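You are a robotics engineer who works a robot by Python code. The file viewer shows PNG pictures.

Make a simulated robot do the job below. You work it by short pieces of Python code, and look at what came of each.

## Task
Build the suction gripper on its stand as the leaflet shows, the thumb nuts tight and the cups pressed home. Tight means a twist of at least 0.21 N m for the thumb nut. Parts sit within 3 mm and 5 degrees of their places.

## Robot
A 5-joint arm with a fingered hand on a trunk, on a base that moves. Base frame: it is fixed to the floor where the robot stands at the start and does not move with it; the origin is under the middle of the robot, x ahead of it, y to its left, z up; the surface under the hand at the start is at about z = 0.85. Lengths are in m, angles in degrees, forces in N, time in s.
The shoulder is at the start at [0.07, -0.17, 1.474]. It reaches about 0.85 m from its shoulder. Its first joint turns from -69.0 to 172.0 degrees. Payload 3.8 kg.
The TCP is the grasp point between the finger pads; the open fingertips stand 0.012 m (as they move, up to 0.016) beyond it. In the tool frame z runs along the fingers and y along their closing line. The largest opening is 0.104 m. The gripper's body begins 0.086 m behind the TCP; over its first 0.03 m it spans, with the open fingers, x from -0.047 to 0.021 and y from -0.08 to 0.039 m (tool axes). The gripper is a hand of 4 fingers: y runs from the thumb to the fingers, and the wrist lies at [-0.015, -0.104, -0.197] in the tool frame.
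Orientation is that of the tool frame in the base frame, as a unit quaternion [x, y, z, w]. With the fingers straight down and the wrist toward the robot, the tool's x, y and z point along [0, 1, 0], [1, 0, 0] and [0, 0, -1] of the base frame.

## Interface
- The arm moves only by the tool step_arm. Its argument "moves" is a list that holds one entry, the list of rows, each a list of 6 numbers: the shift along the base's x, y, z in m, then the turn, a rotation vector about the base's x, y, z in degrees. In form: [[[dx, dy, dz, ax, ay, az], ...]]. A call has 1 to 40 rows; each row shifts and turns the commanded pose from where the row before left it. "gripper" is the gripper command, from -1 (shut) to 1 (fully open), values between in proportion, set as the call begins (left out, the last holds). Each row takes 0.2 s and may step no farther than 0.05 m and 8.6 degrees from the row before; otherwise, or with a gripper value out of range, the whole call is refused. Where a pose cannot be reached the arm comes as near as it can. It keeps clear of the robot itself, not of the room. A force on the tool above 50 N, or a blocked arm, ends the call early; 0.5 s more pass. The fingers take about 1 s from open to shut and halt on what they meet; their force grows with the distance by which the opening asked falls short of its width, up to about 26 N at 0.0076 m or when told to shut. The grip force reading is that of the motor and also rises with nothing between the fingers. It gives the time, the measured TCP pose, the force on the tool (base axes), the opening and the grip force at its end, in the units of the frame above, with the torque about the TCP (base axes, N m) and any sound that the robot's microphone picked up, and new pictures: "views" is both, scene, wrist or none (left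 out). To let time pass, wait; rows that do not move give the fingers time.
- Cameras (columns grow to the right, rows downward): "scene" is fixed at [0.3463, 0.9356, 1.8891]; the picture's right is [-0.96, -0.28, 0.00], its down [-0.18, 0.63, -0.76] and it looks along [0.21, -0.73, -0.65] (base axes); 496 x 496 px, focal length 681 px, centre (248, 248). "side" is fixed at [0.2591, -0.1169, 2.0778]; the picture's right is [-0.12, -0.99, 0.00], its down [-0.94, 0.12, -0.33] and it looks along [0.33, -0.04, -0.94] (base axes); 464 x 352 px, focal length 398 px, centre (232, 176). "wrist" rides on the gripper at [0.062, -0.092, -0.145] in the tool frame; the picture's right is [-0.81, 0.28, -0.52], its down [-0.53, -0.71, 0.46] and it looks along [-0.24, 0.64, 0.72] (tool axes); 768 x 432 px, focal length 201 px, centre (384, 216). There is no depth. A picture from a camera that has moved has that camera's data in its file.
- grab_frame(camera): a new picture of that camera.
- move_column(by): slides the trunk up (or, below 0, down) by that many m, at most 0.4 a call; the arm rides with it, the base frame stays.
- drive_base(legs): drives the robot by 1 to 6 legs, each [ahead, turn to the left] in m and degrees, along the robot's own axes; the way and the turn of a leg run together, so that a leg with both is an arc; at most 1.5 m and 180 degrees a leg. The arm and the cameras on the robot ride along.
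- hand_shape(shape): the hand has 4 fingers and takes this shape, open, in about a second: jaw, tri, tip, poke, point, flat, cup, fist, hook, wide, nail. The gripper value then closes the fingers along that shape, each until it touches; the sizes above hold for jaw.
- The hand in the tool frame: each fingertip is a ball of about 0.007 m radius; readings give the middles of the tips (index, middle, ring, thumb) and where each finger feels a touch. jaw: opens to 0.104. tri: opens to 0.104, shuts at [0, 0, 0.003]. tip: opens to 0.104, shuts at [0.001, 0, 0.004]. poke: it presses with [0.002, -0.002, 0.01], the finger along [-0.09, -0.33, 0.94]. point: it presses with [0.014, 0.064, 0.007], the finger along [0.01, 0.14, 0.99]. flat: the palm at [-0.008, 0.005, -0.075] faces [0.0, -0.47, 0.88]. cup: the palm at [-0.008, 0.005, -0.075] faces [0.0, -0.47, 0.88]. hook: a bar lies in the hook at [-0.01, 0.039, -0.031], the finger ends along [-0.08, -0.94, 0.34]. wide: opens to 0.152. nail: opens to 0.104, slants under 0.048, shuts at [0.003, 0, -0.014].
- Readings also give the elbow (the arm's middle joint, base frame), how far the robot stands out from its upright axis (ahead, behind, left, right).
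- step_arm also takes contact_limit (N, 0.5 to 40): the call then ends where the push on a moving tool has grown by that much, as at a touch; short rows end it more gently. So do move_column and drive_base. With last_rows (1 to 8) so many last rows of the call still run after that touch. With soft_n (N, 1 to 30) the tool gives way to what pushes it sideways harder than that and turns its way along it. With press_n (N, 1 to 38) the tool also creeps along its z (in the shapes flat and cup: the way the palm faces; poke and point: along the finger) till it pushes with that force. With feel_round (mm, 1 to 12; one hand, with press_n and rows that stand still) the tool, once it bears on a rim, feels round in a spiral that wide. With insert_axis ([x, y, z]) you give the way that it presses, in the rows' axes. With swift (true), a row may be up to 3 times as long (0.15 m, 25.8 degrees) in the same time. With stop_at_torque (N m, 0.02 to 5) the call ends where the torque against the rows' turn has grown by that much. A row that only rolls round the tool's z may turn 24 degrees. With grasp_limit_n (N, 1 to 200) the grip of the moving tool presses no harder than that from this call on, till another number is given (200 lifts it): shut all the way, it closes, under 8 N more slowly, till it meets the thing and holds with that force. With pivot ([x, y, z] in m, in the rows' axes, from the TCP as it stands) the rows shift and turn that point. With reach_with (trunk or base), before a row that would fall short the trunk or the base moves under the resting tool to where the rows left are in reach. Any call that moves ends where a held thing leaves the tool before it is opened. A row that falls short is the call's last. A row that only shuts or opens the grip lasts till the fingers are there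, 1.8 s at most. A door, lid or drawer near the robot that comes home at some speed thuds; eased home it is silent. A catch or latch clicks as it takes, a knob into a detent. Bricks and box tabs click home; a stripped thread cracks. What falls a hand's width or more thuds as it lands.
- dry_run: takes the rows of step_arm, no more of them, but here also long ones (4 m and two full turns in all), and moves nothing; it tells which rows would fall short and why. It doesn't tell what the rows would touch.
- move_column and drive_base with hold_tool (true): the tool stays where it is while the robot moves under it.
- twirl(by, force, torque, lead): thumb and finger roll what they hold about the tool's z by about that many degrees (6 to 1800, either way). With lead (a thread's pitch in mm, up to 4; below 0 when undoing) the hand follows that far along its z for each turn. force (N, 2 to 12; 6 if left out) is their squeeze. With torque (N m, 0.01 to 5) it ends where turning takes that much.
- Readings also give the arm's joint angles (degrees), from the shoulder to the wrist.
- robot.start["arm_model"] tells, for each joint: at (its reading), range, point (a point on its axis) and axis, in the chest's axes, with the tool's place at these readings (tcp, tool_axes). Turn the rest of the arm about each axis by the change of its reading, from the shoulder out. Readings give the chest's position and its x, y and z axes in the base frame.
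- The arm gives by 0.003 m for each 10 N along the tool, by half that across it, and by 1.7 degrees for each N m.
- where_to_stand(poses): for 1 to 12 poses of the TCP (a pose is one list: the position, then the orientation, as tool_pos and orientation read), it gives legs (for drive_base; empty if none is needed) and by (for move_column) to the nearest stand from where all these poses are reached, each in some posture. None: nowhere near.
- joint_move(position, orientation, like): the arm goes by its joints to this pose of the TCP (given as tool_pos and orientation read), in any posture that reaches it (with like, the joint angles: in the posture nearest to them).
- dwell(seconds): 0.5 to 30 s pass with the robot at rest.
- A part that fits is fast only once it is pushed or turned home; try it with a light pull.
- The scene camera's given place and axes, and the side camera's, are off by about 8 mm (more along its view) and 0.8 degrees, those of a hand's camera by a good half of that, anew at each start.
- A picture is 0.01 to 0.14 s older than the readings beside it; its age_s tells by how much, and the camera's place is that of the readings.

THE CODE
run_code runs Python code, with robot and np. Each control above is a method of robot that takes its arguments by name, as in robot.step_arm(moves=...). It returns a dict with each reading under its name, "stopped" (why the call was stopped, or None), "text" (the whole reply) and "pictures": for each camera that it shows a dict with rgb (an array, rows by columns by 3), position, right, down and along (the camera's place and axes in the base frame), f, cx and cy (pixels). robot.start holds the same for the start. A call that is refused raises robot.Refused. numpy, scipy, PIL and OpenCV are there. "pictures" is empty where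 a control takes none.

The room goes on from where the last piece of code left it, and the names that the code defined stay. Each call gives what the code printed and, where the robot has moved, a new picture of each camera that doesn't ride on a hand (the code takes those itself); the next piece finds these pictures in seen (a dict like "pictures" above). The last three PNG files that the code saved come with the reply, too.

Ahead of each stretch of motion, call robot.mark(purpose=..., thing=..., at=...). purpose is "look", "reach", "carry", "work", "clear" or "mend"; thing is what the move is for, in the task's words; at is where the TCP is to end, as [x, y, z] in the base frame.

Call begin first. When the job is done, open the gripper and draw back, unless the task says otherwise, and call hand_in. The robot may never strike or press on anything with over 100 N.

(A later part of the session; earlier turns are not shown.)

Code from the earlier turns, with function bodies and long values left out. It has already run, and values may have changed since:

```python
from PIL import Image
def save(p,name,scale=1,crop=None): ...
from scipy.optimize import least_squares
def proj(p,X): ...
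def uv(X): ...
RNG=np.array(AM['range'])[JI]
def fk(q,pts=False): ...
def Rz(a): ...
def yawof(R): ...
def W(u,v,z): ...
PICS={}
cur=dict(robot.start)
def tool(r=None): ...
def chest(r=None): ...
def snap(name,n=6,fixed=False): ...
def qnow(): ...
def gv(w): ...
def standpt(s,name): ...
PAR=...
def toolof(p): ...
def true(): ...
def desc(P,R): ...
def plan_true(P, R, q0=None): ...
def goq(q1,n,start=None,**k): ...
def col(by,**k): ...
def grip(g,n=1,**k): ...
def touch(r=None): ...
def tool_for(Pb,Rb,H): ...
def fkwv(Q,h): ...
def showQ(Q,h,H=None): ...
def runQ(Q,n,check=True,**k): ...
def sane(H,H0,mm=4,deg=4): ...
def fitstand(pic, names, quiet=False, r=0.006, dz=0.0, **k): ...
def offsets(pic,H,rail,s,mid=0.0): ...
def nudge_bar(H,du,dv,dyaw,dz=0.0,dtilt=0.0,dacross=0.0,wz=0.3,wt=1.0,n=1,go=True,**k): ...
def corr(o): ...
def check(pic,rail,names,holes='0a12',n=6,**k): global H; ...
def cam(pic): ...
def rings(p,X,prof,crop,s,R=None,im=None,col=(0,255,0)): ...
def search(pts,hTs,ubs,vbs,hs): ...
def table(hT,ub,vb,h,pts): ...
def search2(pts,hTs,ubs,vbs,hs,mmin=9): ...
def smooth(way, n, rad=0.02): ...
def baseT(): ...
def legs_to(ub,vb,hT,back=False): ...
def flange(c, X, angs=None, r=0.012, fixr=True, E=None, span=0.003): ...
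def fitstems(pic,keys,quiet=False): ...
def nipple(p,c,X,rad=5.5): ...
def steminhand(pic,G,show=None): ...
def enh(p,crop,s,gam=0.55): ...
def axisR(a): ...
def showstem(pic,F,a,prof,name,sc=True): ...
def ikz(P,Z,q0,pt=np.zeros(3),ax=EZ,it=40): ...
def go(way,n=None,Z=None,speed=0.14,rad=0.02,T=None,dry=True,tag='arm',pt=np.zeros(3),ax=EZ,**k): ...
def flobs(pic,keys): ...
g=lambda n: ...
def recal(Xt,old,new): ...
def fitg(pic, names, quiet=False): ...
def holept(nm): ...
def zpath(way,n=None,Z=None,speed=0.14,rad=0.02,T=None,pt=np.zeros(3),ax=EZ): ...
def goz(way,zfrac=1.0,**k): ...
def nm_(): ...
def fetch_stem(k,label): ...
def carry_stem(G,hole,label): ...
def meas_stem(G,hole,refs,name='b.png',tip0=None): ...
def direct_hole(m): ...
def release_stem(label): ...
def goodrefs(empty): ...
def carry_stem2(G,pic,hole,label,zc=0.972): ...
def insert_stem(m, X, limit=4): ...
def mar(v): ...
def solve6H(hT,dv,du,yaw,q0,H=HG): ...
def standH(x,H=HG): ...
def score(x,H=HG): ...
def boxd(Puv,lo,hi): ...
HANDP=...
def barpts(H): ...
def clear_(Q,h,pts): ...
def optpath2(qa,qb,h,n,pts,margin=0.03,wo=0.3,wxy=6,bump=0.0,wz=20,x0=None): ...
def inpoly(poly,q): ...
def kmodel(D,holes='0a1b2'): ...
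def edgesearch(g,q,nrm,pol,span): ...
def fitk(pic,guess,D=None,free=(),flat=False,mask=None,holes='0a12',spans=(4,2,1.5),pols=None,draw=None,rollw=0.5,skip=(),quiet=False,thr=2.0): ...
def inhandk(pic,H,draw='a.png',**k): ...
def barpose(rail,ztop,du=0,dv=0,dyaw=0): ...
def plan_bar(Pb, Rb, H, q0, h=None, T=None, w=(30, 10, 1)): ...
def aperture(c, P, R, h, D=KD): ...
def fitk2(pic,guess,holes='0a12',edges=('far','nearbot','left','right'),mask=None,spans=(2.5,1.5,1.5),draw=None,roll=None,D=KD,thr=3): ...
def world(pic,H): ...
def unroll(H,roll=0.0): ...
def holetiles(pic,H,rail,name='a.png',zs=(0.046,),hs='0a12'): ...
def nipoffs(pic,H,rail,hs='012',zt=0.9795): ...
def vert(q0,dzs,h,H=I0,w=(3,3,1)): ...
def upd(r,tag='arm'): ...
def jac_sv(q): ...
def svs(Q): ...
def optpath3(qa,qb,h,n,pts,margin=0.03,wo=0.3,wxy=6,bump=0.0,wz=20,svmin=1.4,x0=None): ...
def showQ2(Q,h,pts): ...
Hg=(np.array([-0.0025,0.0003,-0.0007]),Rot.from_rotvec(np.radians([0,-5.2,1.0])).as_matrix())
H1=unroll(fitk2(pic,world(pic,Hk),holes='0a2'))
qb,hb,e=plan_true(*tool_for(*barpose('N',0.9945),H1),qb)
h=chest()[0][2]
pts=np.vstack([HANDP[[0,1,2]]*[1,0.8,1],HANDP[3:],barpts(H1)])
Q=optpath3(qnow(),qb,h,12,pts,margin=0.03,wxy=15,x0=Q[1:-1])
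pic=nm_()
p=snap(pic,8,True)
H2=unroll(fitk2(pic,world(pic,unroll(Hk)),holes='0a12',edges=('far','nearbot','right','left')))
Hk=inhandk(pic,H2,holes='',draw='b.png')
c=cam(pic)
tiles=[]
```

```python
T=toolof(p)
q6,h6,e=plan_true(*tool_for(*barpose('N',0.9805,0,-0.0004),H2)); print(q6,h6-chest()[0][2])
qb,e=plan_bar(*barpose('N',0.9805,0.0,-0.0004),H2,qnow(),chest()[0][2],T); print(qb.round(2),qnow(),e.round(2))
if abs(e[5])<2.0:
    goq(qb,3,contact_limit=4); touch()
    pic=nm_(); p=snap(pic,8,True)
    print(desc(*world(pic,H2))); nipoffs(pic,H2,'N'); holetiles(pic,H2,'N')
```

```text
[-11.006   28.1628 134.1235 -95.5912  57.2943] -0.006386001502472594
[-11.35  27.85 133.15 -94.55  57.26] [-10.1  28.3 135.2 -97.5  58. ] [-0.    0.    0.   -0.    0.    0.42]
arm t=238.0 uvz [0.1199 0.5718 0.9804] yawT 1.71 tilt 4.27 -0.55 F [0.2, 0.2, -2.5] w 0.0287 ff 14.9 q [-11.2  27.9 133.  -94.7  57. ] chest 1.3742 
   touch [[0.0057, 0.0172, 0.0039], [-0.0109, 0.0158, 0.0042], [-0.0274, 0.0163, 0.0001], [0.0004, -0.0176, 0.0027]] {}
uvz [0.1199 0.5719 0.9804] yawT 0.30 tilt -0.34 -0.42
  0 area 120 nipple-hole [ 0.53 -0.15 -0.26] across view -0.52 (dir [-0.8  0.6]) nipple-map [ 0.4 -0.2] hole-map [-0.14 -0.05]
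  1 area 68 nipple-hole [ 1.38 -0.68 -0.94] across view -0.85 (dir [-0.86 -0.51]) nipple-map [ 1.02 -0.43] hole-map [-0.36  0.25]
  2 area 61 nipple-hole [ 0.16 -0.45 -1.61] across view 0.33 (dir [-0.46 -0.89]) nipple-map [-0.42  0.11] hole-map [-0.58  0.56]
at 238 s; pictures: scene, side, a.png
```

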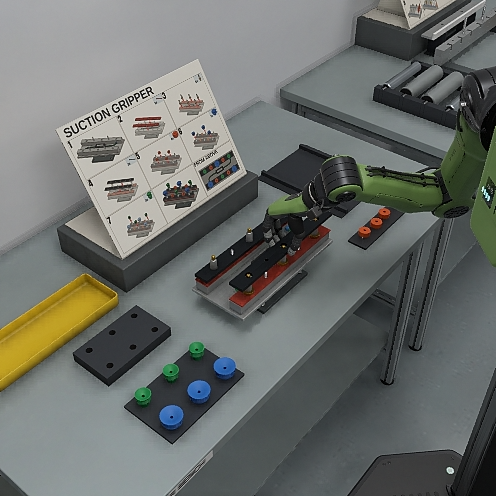

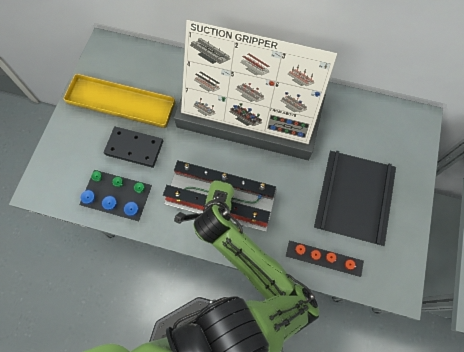

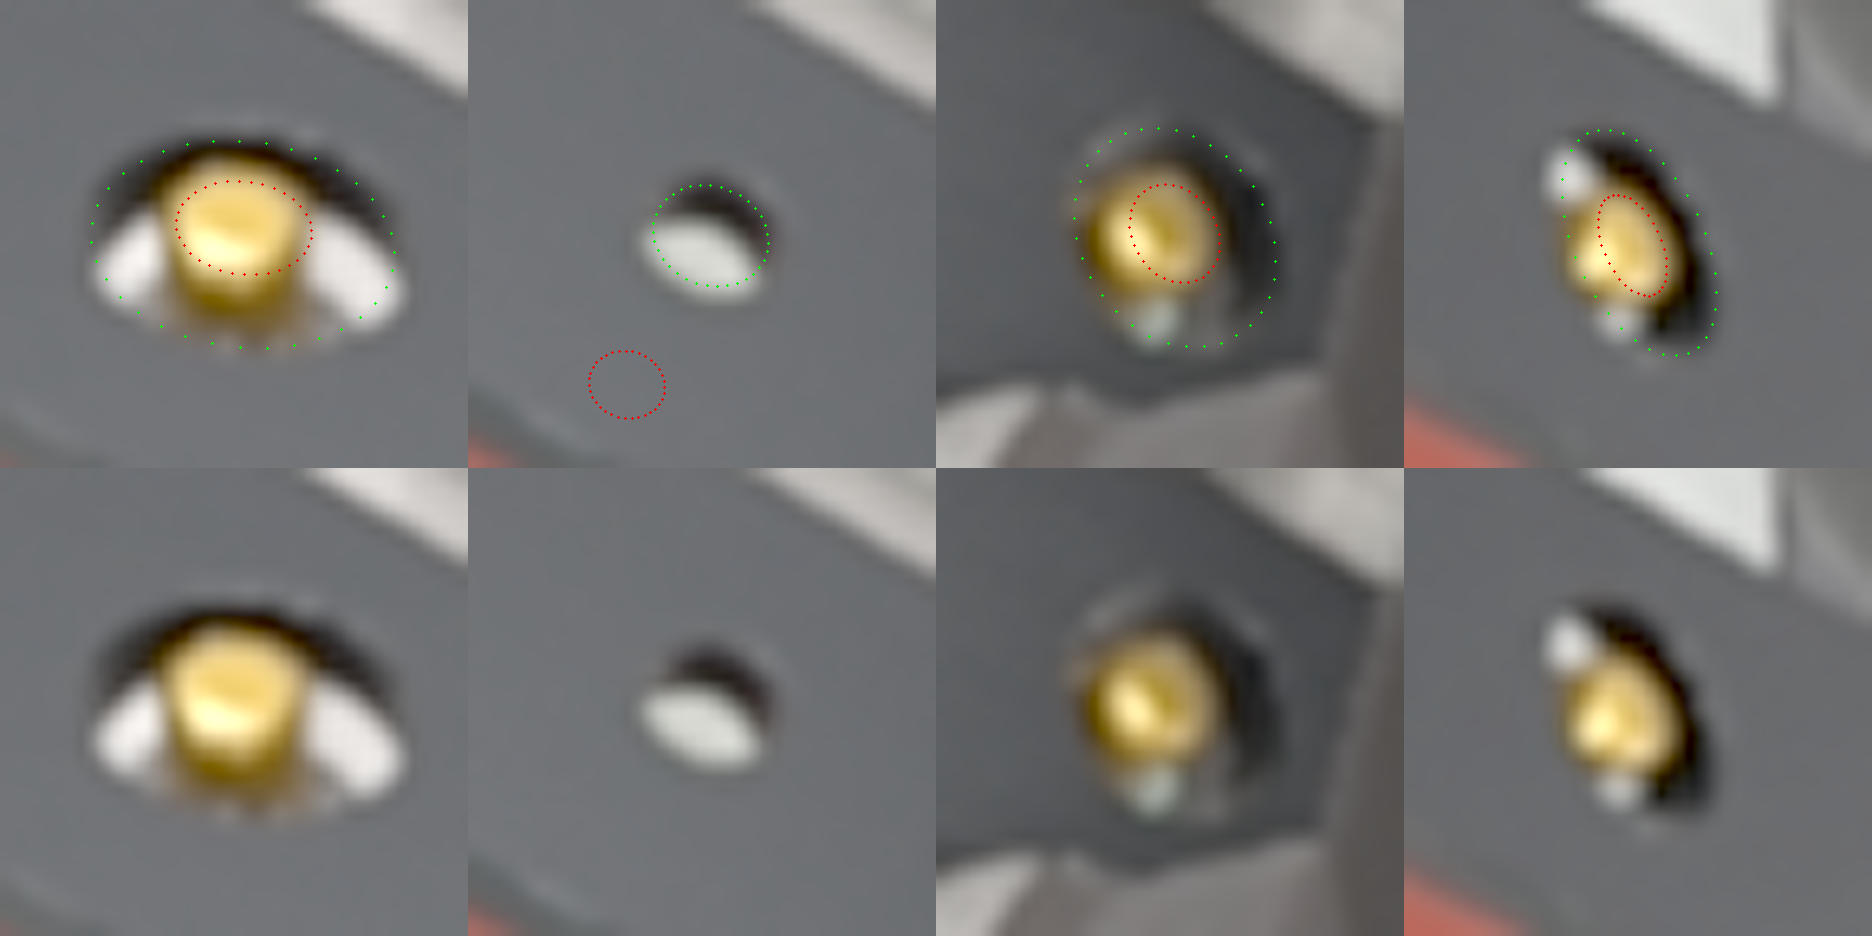

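```python
col(-0.036,contact_limit=5); touch()
pic=nm_(); p=snap(pic,8,True); print(desc(*world(pic,H2)))
Image.fromarray(enh(p,(180,130,540,370),4,0.55)).save('a.png')
```

```text
col t=240.7 uvz [0.1211 0.5738 0.948 ] yawT 1.55 tilt 4.20 -0.46 F [1.0, 1.0, -0.3] w 0.0287 ff 14.3 q [-11.1  27.9 133.4 -95.1  57. ] chest 1.3379 STOP:the force on the tool changed by as much as was asked; the commanded pose is now the measured one
   touch [[0.0055, 0.0158, 0.0034], [-0.0111, 0.0166, 0.0039], [-0.0279, 0.0162, -0.0003], [0.0001, -0.0176, 0.0021]] {}
uvz [0.1189 0.572  0.9492] yawT 0.29 tilt -0.32 -0.33
at 241 s; pictures: scene, side, a.png
```

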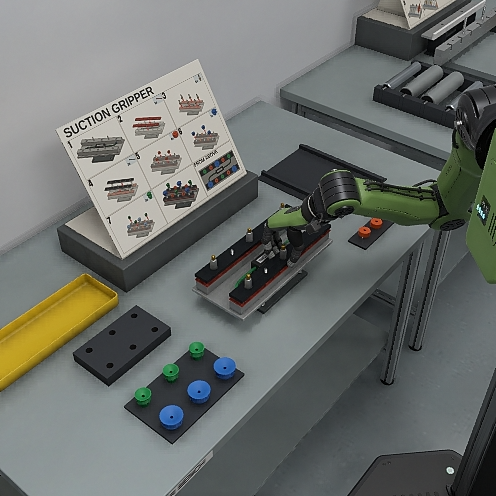

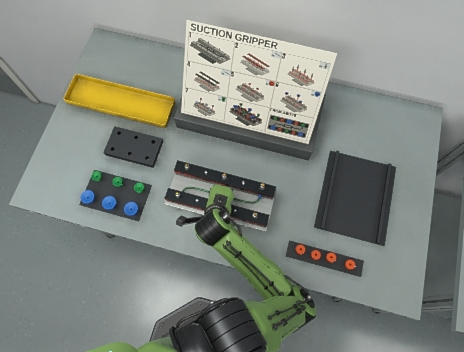

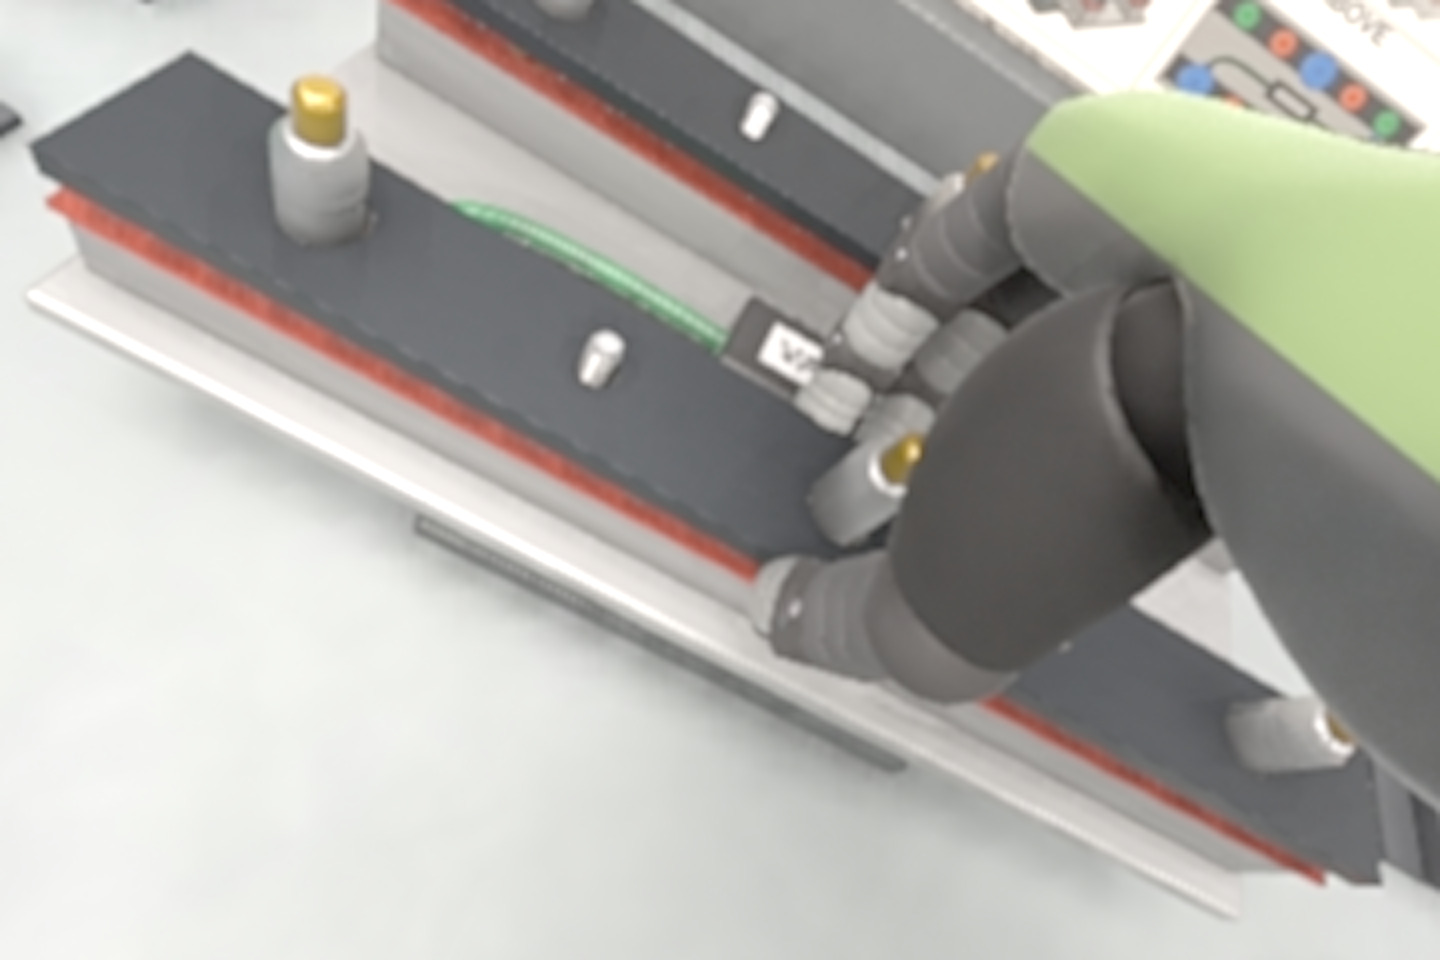

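```python
NUT={k:uv(PAR[k][:3]) for k in ('n0','n1','n2','n3')}; print(NUT)
ptsN={**{k:(v[0],v[1],0.868) for k,v in NUT.items()},**{k:tuple(uv(standpt(PAR['stand'],k))[:2])+(0.958,) for k in ('Na','Nb','Fa','Fb')}}
print(ptsN)
names=[n for n in PICS if n!='tmp']; 
ims=[]
Image.fromarray(enh(PICS['p70'],(0,340,240,432),7,0.9)).save('a.png')
c=cam(pic); q=proj(c,W(-0.2,0.53,0.87))[0]; print(q)
pl=names[-4]; q=proj(cam(pl),W(-0.21,0.53,0.87))[0]; print(pl,q)
Image.fromarray(enh(PICS[pl],(415,360,535,432),12,0.9)).save('b.png')
```

```text
{'n0': array([-0.1522,  0.5314,  0.8734]), 'n1': array([-0.1993,  0.5276,  0.873 ]), 'n2': array([-0.2448,  0.5329,  0.8736]), 'n3': array([-0.3025,  0.5271,  0.8738])}
{'n0': (np.float64(-0.15221481037635293), np.float64(0.531417233239278), 0.868), 'n1': (np.float64(-0.1993203950122482), np.float64(0.5276401110445055), 0.868), 'n2': (np.float64(-0.24477451886172122), np.float64(0.5329447583816865), 0.868), 'n3': (np.float64(-0.30252372522849064), np.float64(0.5270827085926616), 0.868), 'Na': (np.float64(0.1776350328246362), np.float64(0.5714912971368993), 0.958), 'Nb': (np.float64(0.06286099791050878), np.float64(0.5717929240571422), 0.958), 'Fa': (np.float64(0.17787115960883126), np.float64(0.6613414462931514), 0.958), 'Fb': (np.float64(0.06309712469470387), np.float64(0.6616430732133943), 0.958)}
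[560.9883 424.6368]
p84 [474.112  399.5698]
at 241 s; pictures: a.png, b.png
```

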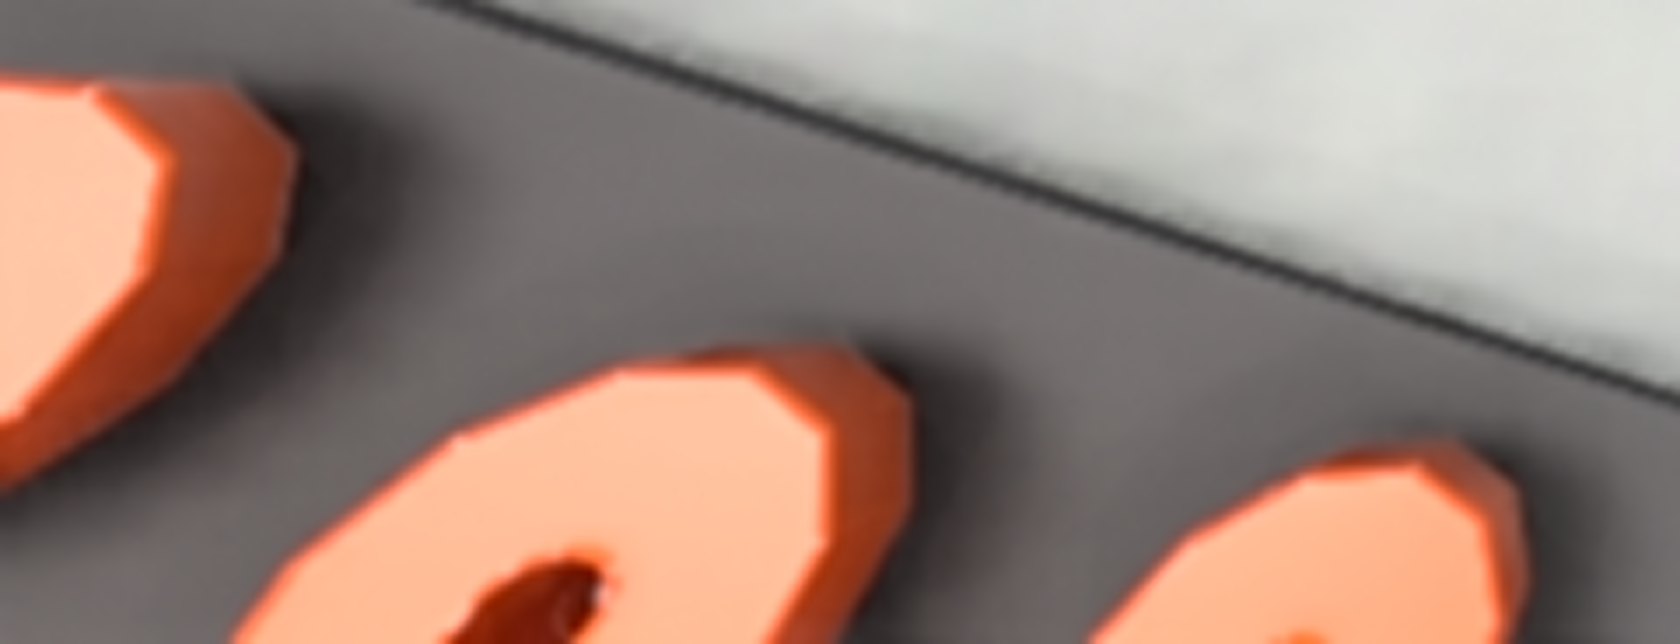

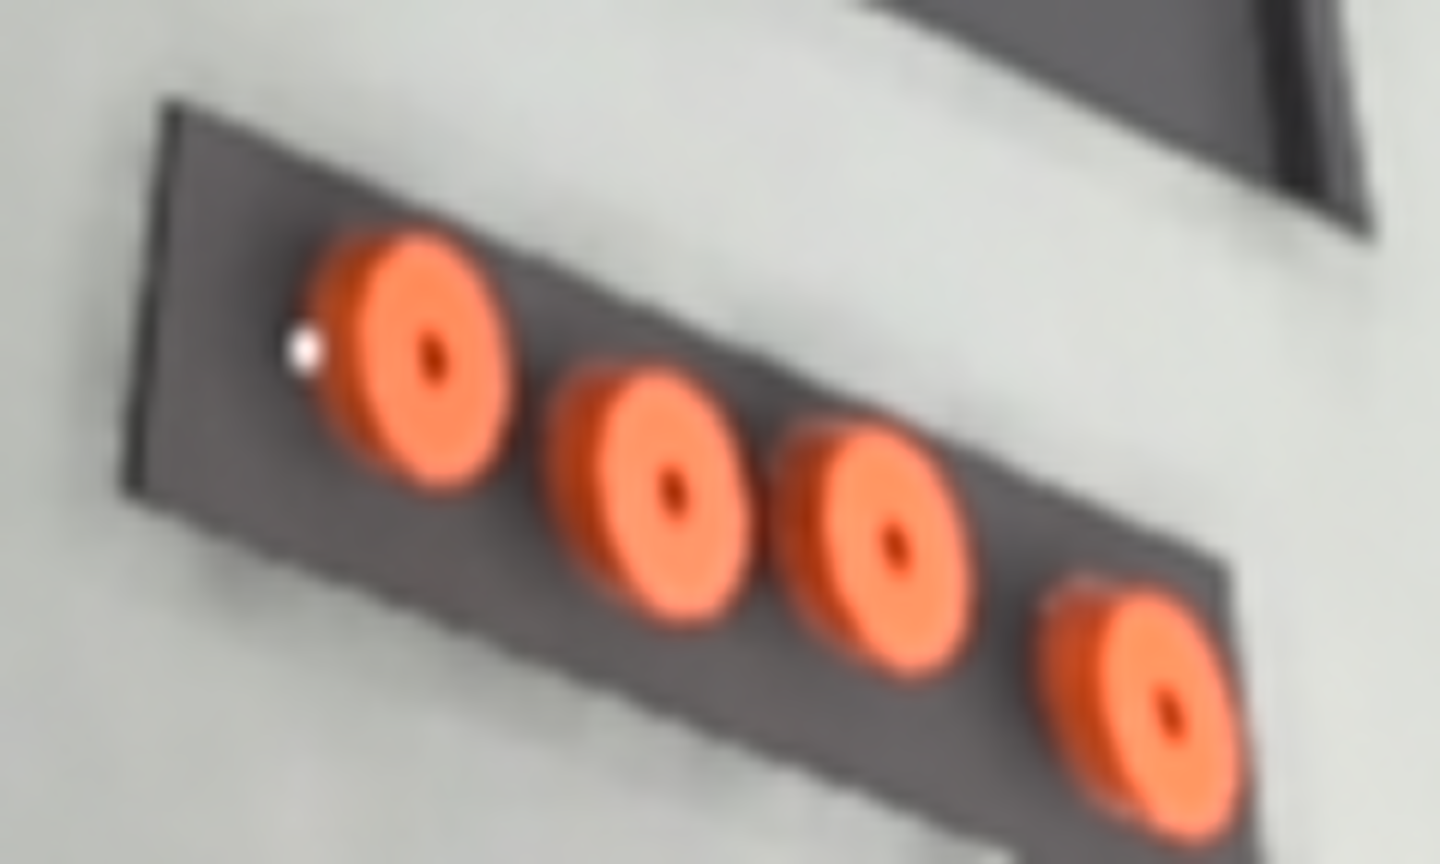

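```python
def track(hT,ub,vb,h,way,q0,n=12,quiet=False):
    # z-down IK along a polyline for a stand that need not be the present one
    out=[]; q=np.array(q0,float)
    for a in way:
        rel=np.array([a[1]-vb,a[0]-ub,a[2]-h])@Rz(hT)
        def f(x):
            t,R=fk(x); return np.r_[(t-rel)*1000,(R[:,2]-[0,0,-1])*300]
        s=least_squares(f,np.clip(q,RNG[:,0]+0.01,RNG[:,1]-0.01),bounds=(RNG[:,0],RNG[:,1])); q=s.x; t,R=fk(q)
        out.append((q,yawof(R)+hT,min((q-RNG[:,0]).min(),(RNG[:,1]-q).min()),np.sqrt(2*s.cost)))
        if not quiet: print('  ',np.round(a,3),q.round(0),'yaw %.0f margin %.0f err %.1f sv %.1f'%(*out[-1][1:],svs(q[None])[0]))
    return out
way=[ptsN['Fa'],ptsN['Fb'],ptsN['Na'],ptsN['Nb'],(0.063,0.57,1.0),(0.0,0.56,1.0),(-0.06,0.55,1.0),(-0.11,0.54,0.96),(-0.152,0.53,0.92),ptsN['n0'],ptsN['n1'],ptsN['n2'],ptsN['n3']]
hT_,(ub_,vb_)=baseT()[1],uv(chest()[0])[:2]; print(hT_,ub_,vb_)
for h in (1.40,1.47):
    print(h); track(hT_,ub_,vb_,h,way,qnow())
for st in ((0,0.2,0.05,1.38),(10,0.15,0.03,1.40),(20,0.1,0.0,1.42),(25,0.03,0.0,1.42),(15,0.056,0.086,1.45),(25,0.056,0.086,1.45)):
    print(st); track(*st,[way[i] for i in (0,1,2,3,6,9,12)],(20,10,100,-85,20))
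```

```text
45.01368173103833 0.05642695777513954 0.08746346915279898
1.4
   [0.178 0.661 0.958] [  4.  22. 107. -80.  38.] yaw 12 margin 35 err 0.0 sv 2.7
   [0.063 0.662 0.958] [ -6.  35. 112. -90.  70.] yaw -16 margin 25 err 0.0 sv 2.4
   [0.178 0.571 0.958] [ -8.  17. 122. -80.  29.] yaw 24 margin 22 err 0.0 sv 2.5
   [0.063 0.572 0.958] [-23.  36. 128. -82.  64.] yaw 3 margin 16 err 0.0 sv 1.8
   [0.063 0.57  1.   ] [-18.  36. 135. -97.  69.] yaw -6 margin 9 err 0.0 sv 1.8
   [0.   0.56 1.  ] [ -20.   39.  134. -115.   97.] yaw -38 margin 0 err 0.0 sv 2.0
   [-0.06  0.55  1.  ] [ -28.   44.  136. -115.  110.] yaw -46 margin 0 err 25.0 sv 1.9
   [-0.11  0.54  0.96] [-66.  80. 132. -77. 140.] yaw -22 margin 0 err 9.4 sv 0.3
   [-0.152  0.53   0.92 ] [-65.  71. 124. -72. 139.] yaw -31 margin 1 err 0.0 sv 0.7
   [-0.152  0.531  0.868] [-47.  48. 114. -78. 123.] yaw -44 margin 19 err 0.0 sv 1.8
   [-0.199  0.528  0.868] [-58.  56. 111. -68. 132.] yaw -42 margin 8 err 0.0 sv 1.4
   [-0.245  0.533  0.868] [-66.  63. 107. -59. 142.] yaw -42 margin 0 err 0.0 sv 1.2
   [-0.303  0.527  0.868] [-66.  61.  99. -54. 145.] yaw -48 margin 0 err 16.9 sv 1.4
1.47
   [0.178 0.661 0.958] [  1.  19.  95. -65.  34.] yaw 17 margin 42 err 0.0 sv 2.8
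   [0.063 0.662 0.958] [-11.  32. 102. -69.  60.] yaw -3 margin 42 err 0.0 sv 2.5
   [0.178 0.571 0.958] [-10.  15. 110. -64.  25.] yaw 27 margin 34 err 0.0 sv 2.6
   [0.063 0.572 0.958] [-26.  32. 116. -62.  52.] yaw 14 margin 28 err 0.0 sv 2.1
   [0.063 0.57  1.   ] [-25.  35. 124. -73.  59.] yaw 8 margin 20 err 0.0 sv 1.8
   [0.   0.56 1.  ] [-39.  49. 126. -67.  79.] yaw 5 margin 18 err 0.0 sv 1.3
   [-0.06  0.55  1.  ] [-38.  47. 127. -89. 106.] yaw -31 margin 17 err 0.0 sv 1.6
   [-0.11  0.54  0.96] [-42.  46. 119. -85. 117.] yaw -43 margin 24 err 0.0 sv 1.8
   [-0.152  0.53   0.92 ] [-42.  43. 110. -81. 123.] yaw -52 margin 24 err 0.0 sv 2.1
   [-0.152  0.531  0.868] [-31.  34.  95. -84. 127.] yaw -70 margin 31 err 0.0 sv 2.6
   [-0.199  0.528  0.868] [-40.  39.  95. -72. 126.] yaw -59 margin 26 err 0.0 sv 2.4
   [-0.245  0.533  0.868] [-46.  44.  92. -60. 126.] yaw -52 margin 20 err 0.0 sv 2.2
   [-0.303  0.527  0.868] [-52.  48.  86. -49. 131.] yaw -51 margin 14 err 0.0 sv 2.0
(0, 0.2, 0.05, 1.38)
   [0.178 0.661 0.958] [ 26. -13.  81. -73. -20.] yaw 22 margin 10 err 0.0 sv 2.4
   [0.063 0.662 0.958] [ 24.  -2.  87. -74.  -3.] yaw 3 margin 21 err 0.0 sv 2.7
   [0.178 0.571 0.958] [ 11. -17. 103. -81. -28.] yaw 26 margin 6 err 0.0 sv 2.9
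   [0.063 0.572 0.958] [  9.  -2. 108. -81.  -4.] yaw 3 margin 21 err 0.0 sv 3.0
   [-0.06  0.55  1.  ] [  9.  15. 117. -91.  26.] yaw -23 margin 24 err 0.0 sv 2.8
   [-0.152  0.531  0.868] [  0.  23.  95. -66.  41.] yaw -35 margin 46 err 0.0 sv 2.7
   [-0.303  0.527  0.868] [  9.  34.  75. -69.  65.] yaw -66 margin 46 err 0.0 sv 2.1
(10, 0.15, 0.03, 1.4)
   [0.178 0.661 0.958] [ 26.  -7.  78. -68. -10.] yaw 21 margin 16 err 0.0 sv 2.4
   [0.063 0.662 0.958] [ 22.   4.  86. -71.   7.] yaw 3 margin 27 err 0.0 sv 2.6
   [0.178 0.571 0.958] [ 12. -11. 100. -76. -17.] yaw 26 margin 12 err 0.0 sv 3.0
   [0.063 0.572 0.958] [  7.   3. 107. -77.   6.] yaw 5 margin 26 err 0.0 sv 3.0
   [-0.06  0.55  1.  ] [  4.  21. 117. -90.  37.] yaw -22 margin 25 err 0.0 sv 2.6
   [-0.152  0.531  0.868] [ -6.  28.  95. -63.  50.] yaw -30 margin 49 err 0.0 sv 2.6
   [-0.303  0.527  0.868] [  3.  37.  76. -74.  83.] yaw -73 margin 41 err 0.0 sv 2.1
(20, 0.1, 0.0, 1.42)
   [0.178 0.661 0.958] [ 29.  -0.  71. -63.  -0.] yaw 20 margin 23 err 0.0 sv 2.1
   [0.063 0.662 0.958] [ 22.  10.  81. -67.  16.] yaw 3 margin 33 err 0.0 sv 2.4
   [0.178 0.571 0.958] [ 14.  -4.  93. -71.  -6.] yaw 25 margin 19 err 0.0 sv 2.9
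   [0.063 0.572 0.958] [  7.   9. 102. -73.  16.] yaw 6 margin 32 err 0.0 sv 3.0
   [-0.06  0.55  1.  ] [  1.  26. 114. -87.  47.] yaw -21 margin 28 err 0.0 sv 2.6
   [-0.152  0.531  0.868] [ -9.  31.  92. -59.  58.] yaw -26 margin 52 err 0.0 sv 2.5
   [-0.303  0.527  0.868] [ 10.  35.  61. -88. 110.] yaw -102 margin 27 err 2.4 sv 1.8
(25, 0.03, 0.0, 1.42)
   [0.178 0.661 0.958] [ 32.  -1.  66. -61.  -1.] yaw 26 margin 22 err 0.0 sv 2.0
   [0.063 0.662 0.958] [ 23.   9.  80. -67.  14.] yaw 10 margin 32 err 0.0 sv 2.4
   [0.178 0.571 0.958] [ 17.  -5.  89. -69.  -8.] yaw 33 margin 18 err 0.0 sv 2.7
   [0.063 0.572 0.958] [  8.   7. 101. -73.  12.] yaw 15 margin 30 err 0.0 sv 3.0
   [-0.06  0.55  1.  ] [ -0.  24. 116. -86.  42.] yaw -10 margin 28 err 0.0 sv 2.6
   [-0.152  0.531  0.868] [-12.  29.  96. -58.  53.] yaw -15 margin 48 err 0.0 sv 2.6
   [-0.303  0.527  0.868] [ -3.  36.  79. -87. 105.] yaw -82 margin 28 err 2.9 sv 2.2
(15, 0.056, 0.086, 1.45)
   [0.178 0.661 0.958] [ 20. -12.  78. -62. -19.] yaw 34 margin 11 err 0.0 sv 2.4
   [0.063 0.662 0.958] [ 12.  -1.  90. -65.  -2.] yaw 17 margin 22 err 0.0 sv 2.8
   [0.178 0.571 0.958] [  5. -17.  96. -68. -30.] yaw 41 margin 6 err 0.0 sv 2.9
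   [0.063 0.572 0.958] [ -2.  -5. 107. -68.  -8.] yaw 21 margin 18 err 0.0 sv 2.9
   [-0.06  0.55  1.  ] [-10.  13. 123. -77.  22.] yaw -1 margin 21 err 0.0 sv 2.5
   [-0.152  0.531  0.868] [-18.  22.  99. -48.  36.] yaw -8 margin 45 err 0.0 sv 2.6
   [-0.303  0.527  0.868] [-22.  37.  91. -50.  70.] yaw -34 margin 44 err 0.0 sv 2.3
(25, 0.056, 0.086, 1.45)
   [0.178 0.661 0.958] [ 15.  -2.  86. -64.  -4.] yaw 28 margin 21 err 0.0 sv 2.7
   [0.063 0.662 0.958] [  6.  10.  96. -67.  16.] yaw 11 margin 33 err 0.0 sv 2.9
   [0.178 0.571 0.958] [  2.  -8. 103. -68. -13.] yaw 35 margin 15 err 0.0 sv 3.0
   [0.063 0.572 0.958] [ -7.   7. 112. -68.  11.] yaw 17 margin 30 err 0.0 sv 2.7
   [-0.06  0.55  1.  ] [-19.  28. 126. -78.  47.] yaw -6 margin 18 err 0.0 sv 2.0
   [-0.152  0.531  0.868] [-29.  33. 100. -42.  52.] yaw -3 margin 37 err 0.0 sv 2.4
   [-0.303  0.527  0.868] [-39.  50.  89. -29.  79.] yaw -15 margin 27 err 0.0 sv 2.0
at 241 s; pictures: none, as the robot has not moved
```

```python
track(27,ub_,vb_,1.44,way,qnow())
robot.mark(purpose='clear',thing='second black bar',at=list(map(float,tool()[0]+[0,0,0.10])))
grip(gv(0.048),1)
picN=nm_(); p=snap(picN,6,True)
col(1.44-chest()[0][2])
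picU=nm_(); p=snap(picU,8,True); save(p,'a.png',2)
```

```text
[0.178 0.661 0.958] [ 14.  -0.  90. -67.  -0.] yaw 27 margin 23 err 0.0 sv 2.8
   [0.063 0.662 0.958] [  5.  12. 100. -70.  21.] yaw 9 margin 35 err 0.0 sv 3.0
   [0.178 0.571 0.958] [  1.  -6. 106. -70.  -9.] yaw 35 margin 17 err 0.0 sv 2.9
   [0.063 0.572 0.958] [ -9.   9. 115. -70.  15.] yaw 16 margin 29 err 0.0 sv 2.7
   [0.063 0.57  1.   ] [ -7.  10. 122. -79.  16.] yaw 15 margin 22 err 0.0 sv 2.6
   [0.   0.56 1.  ] [-14.  20. 127. -80.  34.] yaw 4 margin 17 err 0.0 sv 2.2
   [-0.06  0.55  1.  ] [-21.  31. 129. -81.  54.] yaw -8 margin 15 err 0.0 sv 1.9
   [-0.11  0.54  0.96] [-29.  39. 123. -69.  65.] yaw -11 margin 21 err 0.0 sv 1.7
   [-0.152  0.53   0.92 ] [-37.  44. 114. -53.  68.] yaw -6 margin 29 err 0.0 sv 1.7
   [-0.152  0.531  0.868] [-32.  36. 103. -42.  56.] yaw -2 margin 34 err 0.0 sv 2.2
   [-0.199  0.528  0.868] [-37.  43. 100. -36.  65.] yaw -3 margin 29 err 0.0 sv 2.1
   [-0.245  0.533  0.868] [-40.  49.  95. -30.  73.] yaw -5 margin 26 err 0.0 sv 2.0
   [-0.303  0.527  0.868] [-37.  48.  95. -54. 101.] yaw -43 margin 29 err 0.0 sv 1.9
grip t=241.9 uvz [0.1211 0.5735 0.9478] yawT 1.55 tilt 4.20 -0.46 F [0.0, 0.2, -0.5] w 0.0465 ff 0.1 q [-11.1  27.8 133.2 -95.1  56.9] chest 1.3384 
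   >> mean force: [0.06, -0.11, -0.22]
   tips [[0.0052, 0.031, 0.0052], [-0.0108, 0.0304, 0.0039], [-0.0282, 0.0319, 0.0006], [0.0001, -0.032, 0.0027]] {}
col t=243.7 uvz [0.1204 0.5725 1.049 ] yawT 1.71 tilt 4.36 -0.48 F [0.6, -0.4, 0.8] w 0.0466 ff 0.0 q [-11.4  27.8 133.  -94.6  57. ] chest 1.4415
at 244 s; pictures: scene, side, a.png
```

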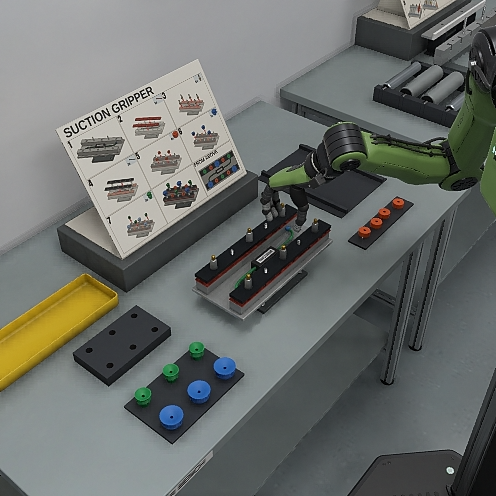

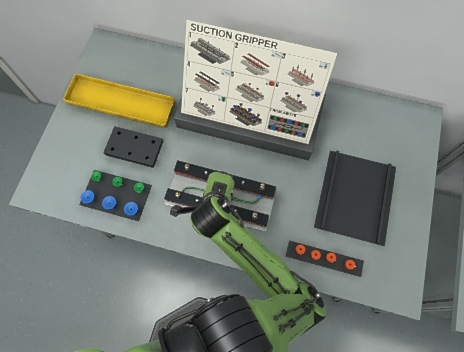

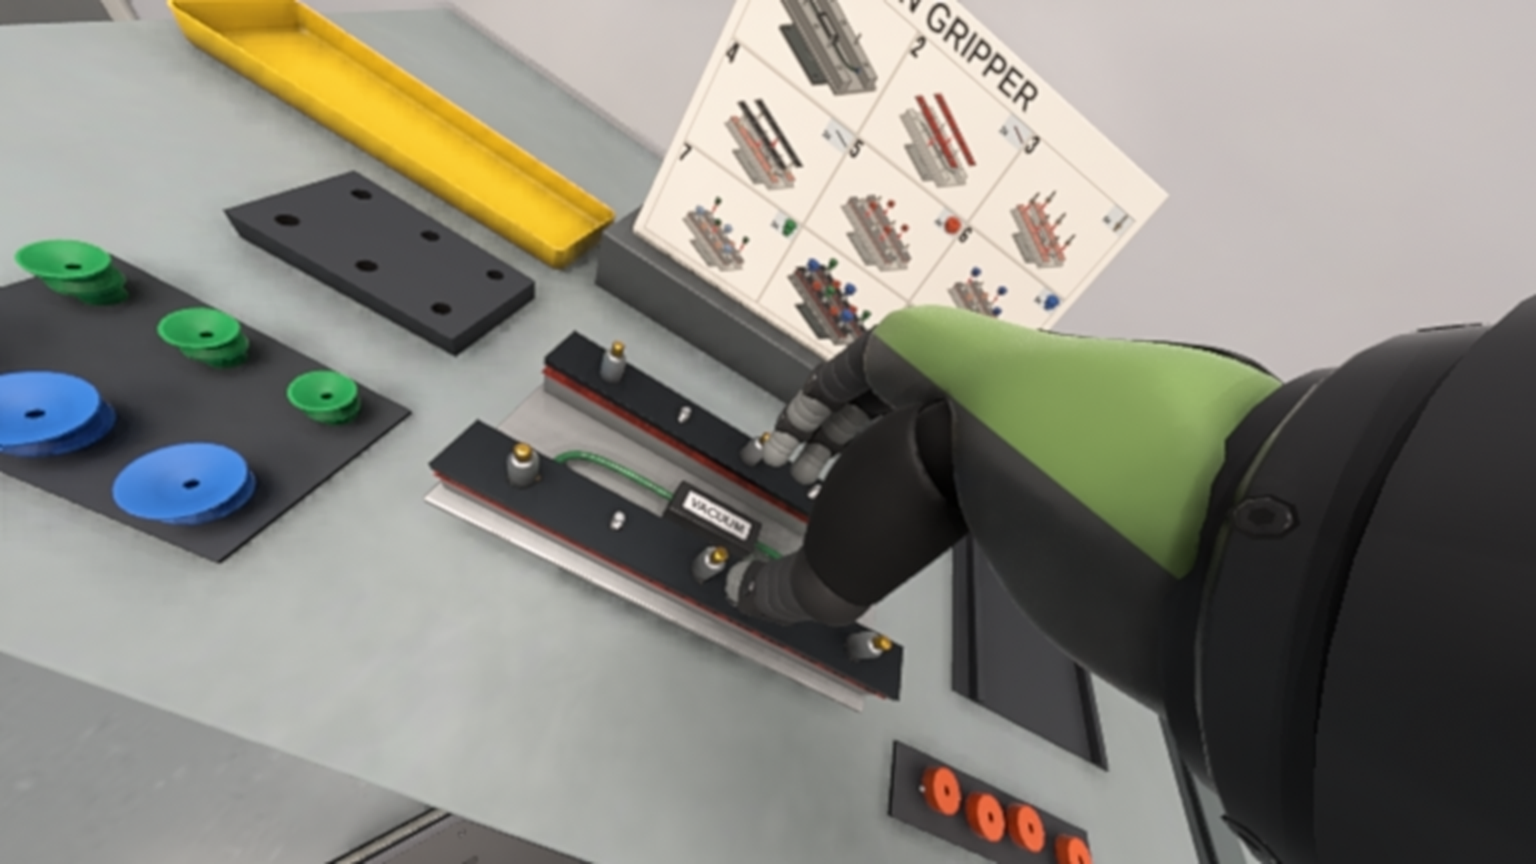

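```python
for hT in (17,20,23):
  for h in (1.44,1.40):
    print(hT,h)
    w2=[ptsN['Fa'],ptsN['Na'],ptsN['Nb'],(0.063,0.57,1.01),(-0.06,0.55,1.01),(-0.152,0.53,0.93),ptsN['n0'],ptsN['n2'],ptsN['n3'],(-0.303,0.527,0.92),(-0.2,0.535,0.98),(-0.1,0.545,1.01)]
    o=track(hT,ub_,vb_,h,w2,(14,0,90,-67,0),quiet=True)
    print('  yaw',[round(x[1]) for x in o],'\n  margin',[round(x[2]) for x in o],'err %.1f'%max(x[3] for x in o),'sv',[round(float(svs(x[0][None])[0]),1) for x in o])
```

```text
17 1.44
  yaw [34, 40, 20, 21, -3, -13, -8, -23, -37, -82, -35, -12] 
  margin [13, 7, 20, 20, 17, 29, 42, 42, 41, 21, 23, 16] err 2.1 sv [2.5, 3.0, 2.8, 2.8, 2.3, 2.2, 2.5, 2.4, 2.2, 2.5, 2.0, 2.1]
17 1.4
  yaw [35, 42, 21, 21, -5, -18, -11, -31, -65, -87, -47, -16] 
  margin [12, 6, 20, 20, 11, 22, 34, 38, 35, 11, 17, 11] err 14.5 sv [2.7, 2.9, 2.8, 2.7, 2.2, 2.0, 2.3, 2.1, 2.3, 2.6, 2.1, 2.1]
20 1.44
  yaw [32, 39, 19, 19, -5, -13, -7, -22, -38, -68, -42, -14] 
  margin [16, 10, 24, 24, 16, 28, 42, 38, 37, 31, 22, 15] err 12.4 sv [2.6, 3.0, 2.8, 2.7, 2.2, 2.0, 2.4, 2.2, 2.1, 2.3, 1.9, 2.0]
20 1.4
  yaw [32, 40, 19, 19, -8, -20, -11, -32, -67, -76, -60, -19] 
  margin [15, 9, 24, 18, 10, 21, 33, 37, 34, 18, 8, 10] err 26.8 sv [2.8, 2.9, 2.7, 2.6, 2.1, 1.8, 2.2, 2.0, 2.3, 2.4, 2.2, 2.0]
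23 1.44
  yaw [30, 37, 18, 17, -7, -12, -5, -18, -32, -20, 4, 56] 
  margin [19, 13, 27, 22, 15, 28, 39, 33, 31, 18, 14, 12] err 19.3 sv [2.7, 3.0, 2.7, 2.6, 2.1, 1.9, 2.3, 2.1, 2.0, 1.3, 1.0, 2.1]
23 1.4
  yaw [30, 38, 17, 17, -11, -21, -9, -33, -15, -29, -16, 29] 
  margin [18, 12, 24, 17, 9, 20, 32, 33, 20, 5, 3, 13] err 4.8 sv [2.8, 2.9, 2.7, 2.6, 2.0, 1.7, 2.0, 1.8, 1.5, 0.6, 0.5, 1.3]
at 244 s; pictures: none, as the robot has not moved
```

```python
for hT in (17,20,23,26):
  for h in (1.48,):
    print(hT,h)
    w2=[ptsN['Fa'],ptsN['Na'],ptsN['Nb'],(0.063,0.57,1.01),(-0.06,0.55,1.01),(-0.152,0.53,0.93),ptsN['n0'],ptsN['n2'],ptsN['n3'],(-0.303,0.527,0.905),(-0.25,0.53,0.93),(-0.2,0.535,0.96),(-0.1,0.545,1.01)]
    o=track(hT,ub_,vb_,h,w2,(14,0,90,-67,0),quiet=True)
    print('  yaw',[round(x[1]) for x in o],'\n  margin',[round(x[2]) for x in o],'err %.1f'%max(x[3] for x in o),'sv',[round(float(svs(x[0][None])[0]),1) for x in o])
```

```text
17 1.48
  yaw [33, 38, 20, 21, -1, -9, -6, -19, -28, -36, -28, -22, -8] 
  margin [13, 8, 21, 20, 24, 37, 45, 45, 43, 41, 41, 33, 23] err 0.0 sv [2.3, 2.8, 2.8, 2.8, 2.4, 2.4, 2.5, 2.4, 2.3, 2.2, 2.2, 2.1, 2.3]
20 1.48
  yaw [31, 37, 19, 19, -2, -9, -5, -17, -26, -36, -27, -22, -9] 
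  margin [16, 11, 24, 24, 23, 37, 45, 41, 39, 37, 36, 33, 22] err 0.0 sv [2.4, 2.9, 2.8, 2.8, 2.3, 2.3, 2.5, 2.3, 2.2, 2.1, 2.0, 2.0, 2.1]
23 1.48
  yaw [29, 36, 18, 18, -3, -7, -3, -14, -21, -29, -23, -22, -11] 
  margin [19, 14, 27, 27, 21, 36, 42, 38, 35, 31, 31, 32, 21] err 0.0 sv [2.5, 2.9, 2.8, 2.7, 2.2, 2.2, 2.4, 2.3, 2.1, 2.0, 1.9, 1.8, 2.0]
26 1.48
  yaw [28, 34, 17, 16, -4, -4, -1, -9, -12, -3, -2, -17, -12] 
  margin [22, 17, 30, 27, 21, 33, 38, 33, 30, 22, 22, 28, 20] err 0.0 sv [2.5, 2.9, 2.7, 2.6, 2.0, 2.0, 2.4, 2.2, 2.0, 1.9, 1.8, 1.6, 1.8]
at 244 s; pictures: none, as the robot has not moved
```

```python
robot.mark(purpose='reach',thing='first thumb nut',at=list(map(float,W(*ptsN['n0']))))
col(1.48-chest()[0][2])
upd(robot.drive_base(legs=[[0,float(20-baseT()[1])]]),'drive'); print(baseT(), uv(chest()[0]))
upd(robot.hand_shape(shape='tip'),'shape'); print(cur['fingertips'])
T=true(); print(desc(*T))
hov=W(NUT['n0'][0],NUT['n0'][1],0.905)
rows,Q=zpath([W(-0.135,0.533,1.0),hov],None,None,0.18,0.04,T); showQ2(Q,chest()[0][2],HANDP)
```

```text
col t=244.8 uvz [0.1209 0.5735 1.0883] yawT 1.55 tilt 4.27 -0.55 F [0.4, 0.0, 0.3] w 0.0466 ff 0.1 q [-11.2  27.8 133.2 -95.   56.9] chest 1.4790 
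drive t=246.6 uvz [-0.09    0.5537  1.0866] yawT -23.33 tilt 4.13 -0.44 F [-0.8, 0.1, -0.7] w 0.0466 ff 0.0 q [-11.1  27.8 133.1 -94.9  56.9] chest 1.4791 
(array([0.0567, 0.0875]), np.float64(19.913681731038338)) [0.0563 0.0886 1.4791]
shape t=247.5 uvz [-0.0903  0.5534  1.0869] yawT -23.33 tilt 4.13 -0.44 F [-0.7, -0.1, 0.1] w 0.1025 ff 0.0 q [-11.1  27.8 133.1 -94.9  57. ] chest 1.4794 
[[0.0, 0.0575, 0.0033], [-0.0093, -0.0028, -0.0447], [-0.0248, -0.0066, -0.0523], [-0.0001, -0.0586, 0.0021]]
uvz [-0.0888  0.5516  1.0869] yawT -23.39 tilt 4.27 -0.51
[-15.  29. 131. -90.  58.] uvz [-0.1006  0.5502  1.0679] yawT -22.86 tilt 3.74 -0.35 [109. 264. 229. 180. 127.] sv 2.0
[-19.  31. 127. -81.  60.] uvz [-0.1164  0.5438  1.0379] yawT -21.07 tilt 2.99 -0.18 [106. 251. 235. 150. 110.] sv 2.0
[-23.  32. 121. -71.  58.] uvz [-0.1321  0.538   1.0018] yawT -17.23 tilt 2.12 0.03 [115. 237. 240. 114.  99.] sv 2.0
[-25.  31. 114. -61.  54.] uvz [-0.1427  0.5353  0.9635] yawT -12.52 tilt 1.23 0.14 [123. 226. 242.  75.  99.] sv 2.1
[-24.  29. 107. -53.  49.] uvz [-0.1489  0.5347  0.9296] yawT -9.04 tilt 0.47 0.12 [128. 219. 242.  42. 103.] sv 2.3
[-23.  28. 102. -48.  46.] uvz [-0.1531  0.5344  0.9064] yawT -7.16 tilt -0.04 0.05 [131. 217. 242.  18. 106.] sv 2.4
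at 248 s; pictures: scene, side
```

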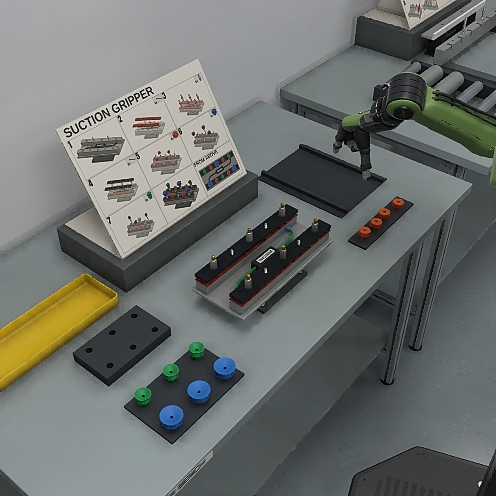

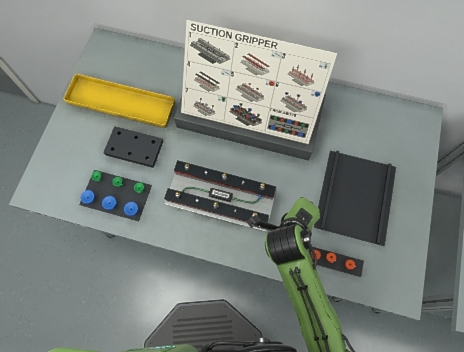

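```python
go([W(-0.135,0.533,1.0),hov],speed=0.16,rad=0.04,T=T,gripper=gv(0.05)); print(cur['fingertips'])
pic=nm_(); p=snap(pic,8,True); save(p,'b.png',2); Image.fromarray(enh(p,(325,220,445,330),10,0.8)).save('a.png')
```

```text
arm t=249.6 uvz [-0.1538  0.5337  0.9051] yawT -7.18 tilt -0.06 0.10 F [-0.3, 0.0, 0.2] w 0.0484 ff 0.1 q [-23.5  27.9 101.9 -47.9  45.5] chest 1.4794 
[[0.0007, 0.0324, 0.0043], [-0.0094, -0.0036, -0.0469], [-0.0243, -0.0073, -0.0554], [0.0001, -0.0331, 0.0031]]
at 250 s; pictures: scene, side, b.png, a.png
```

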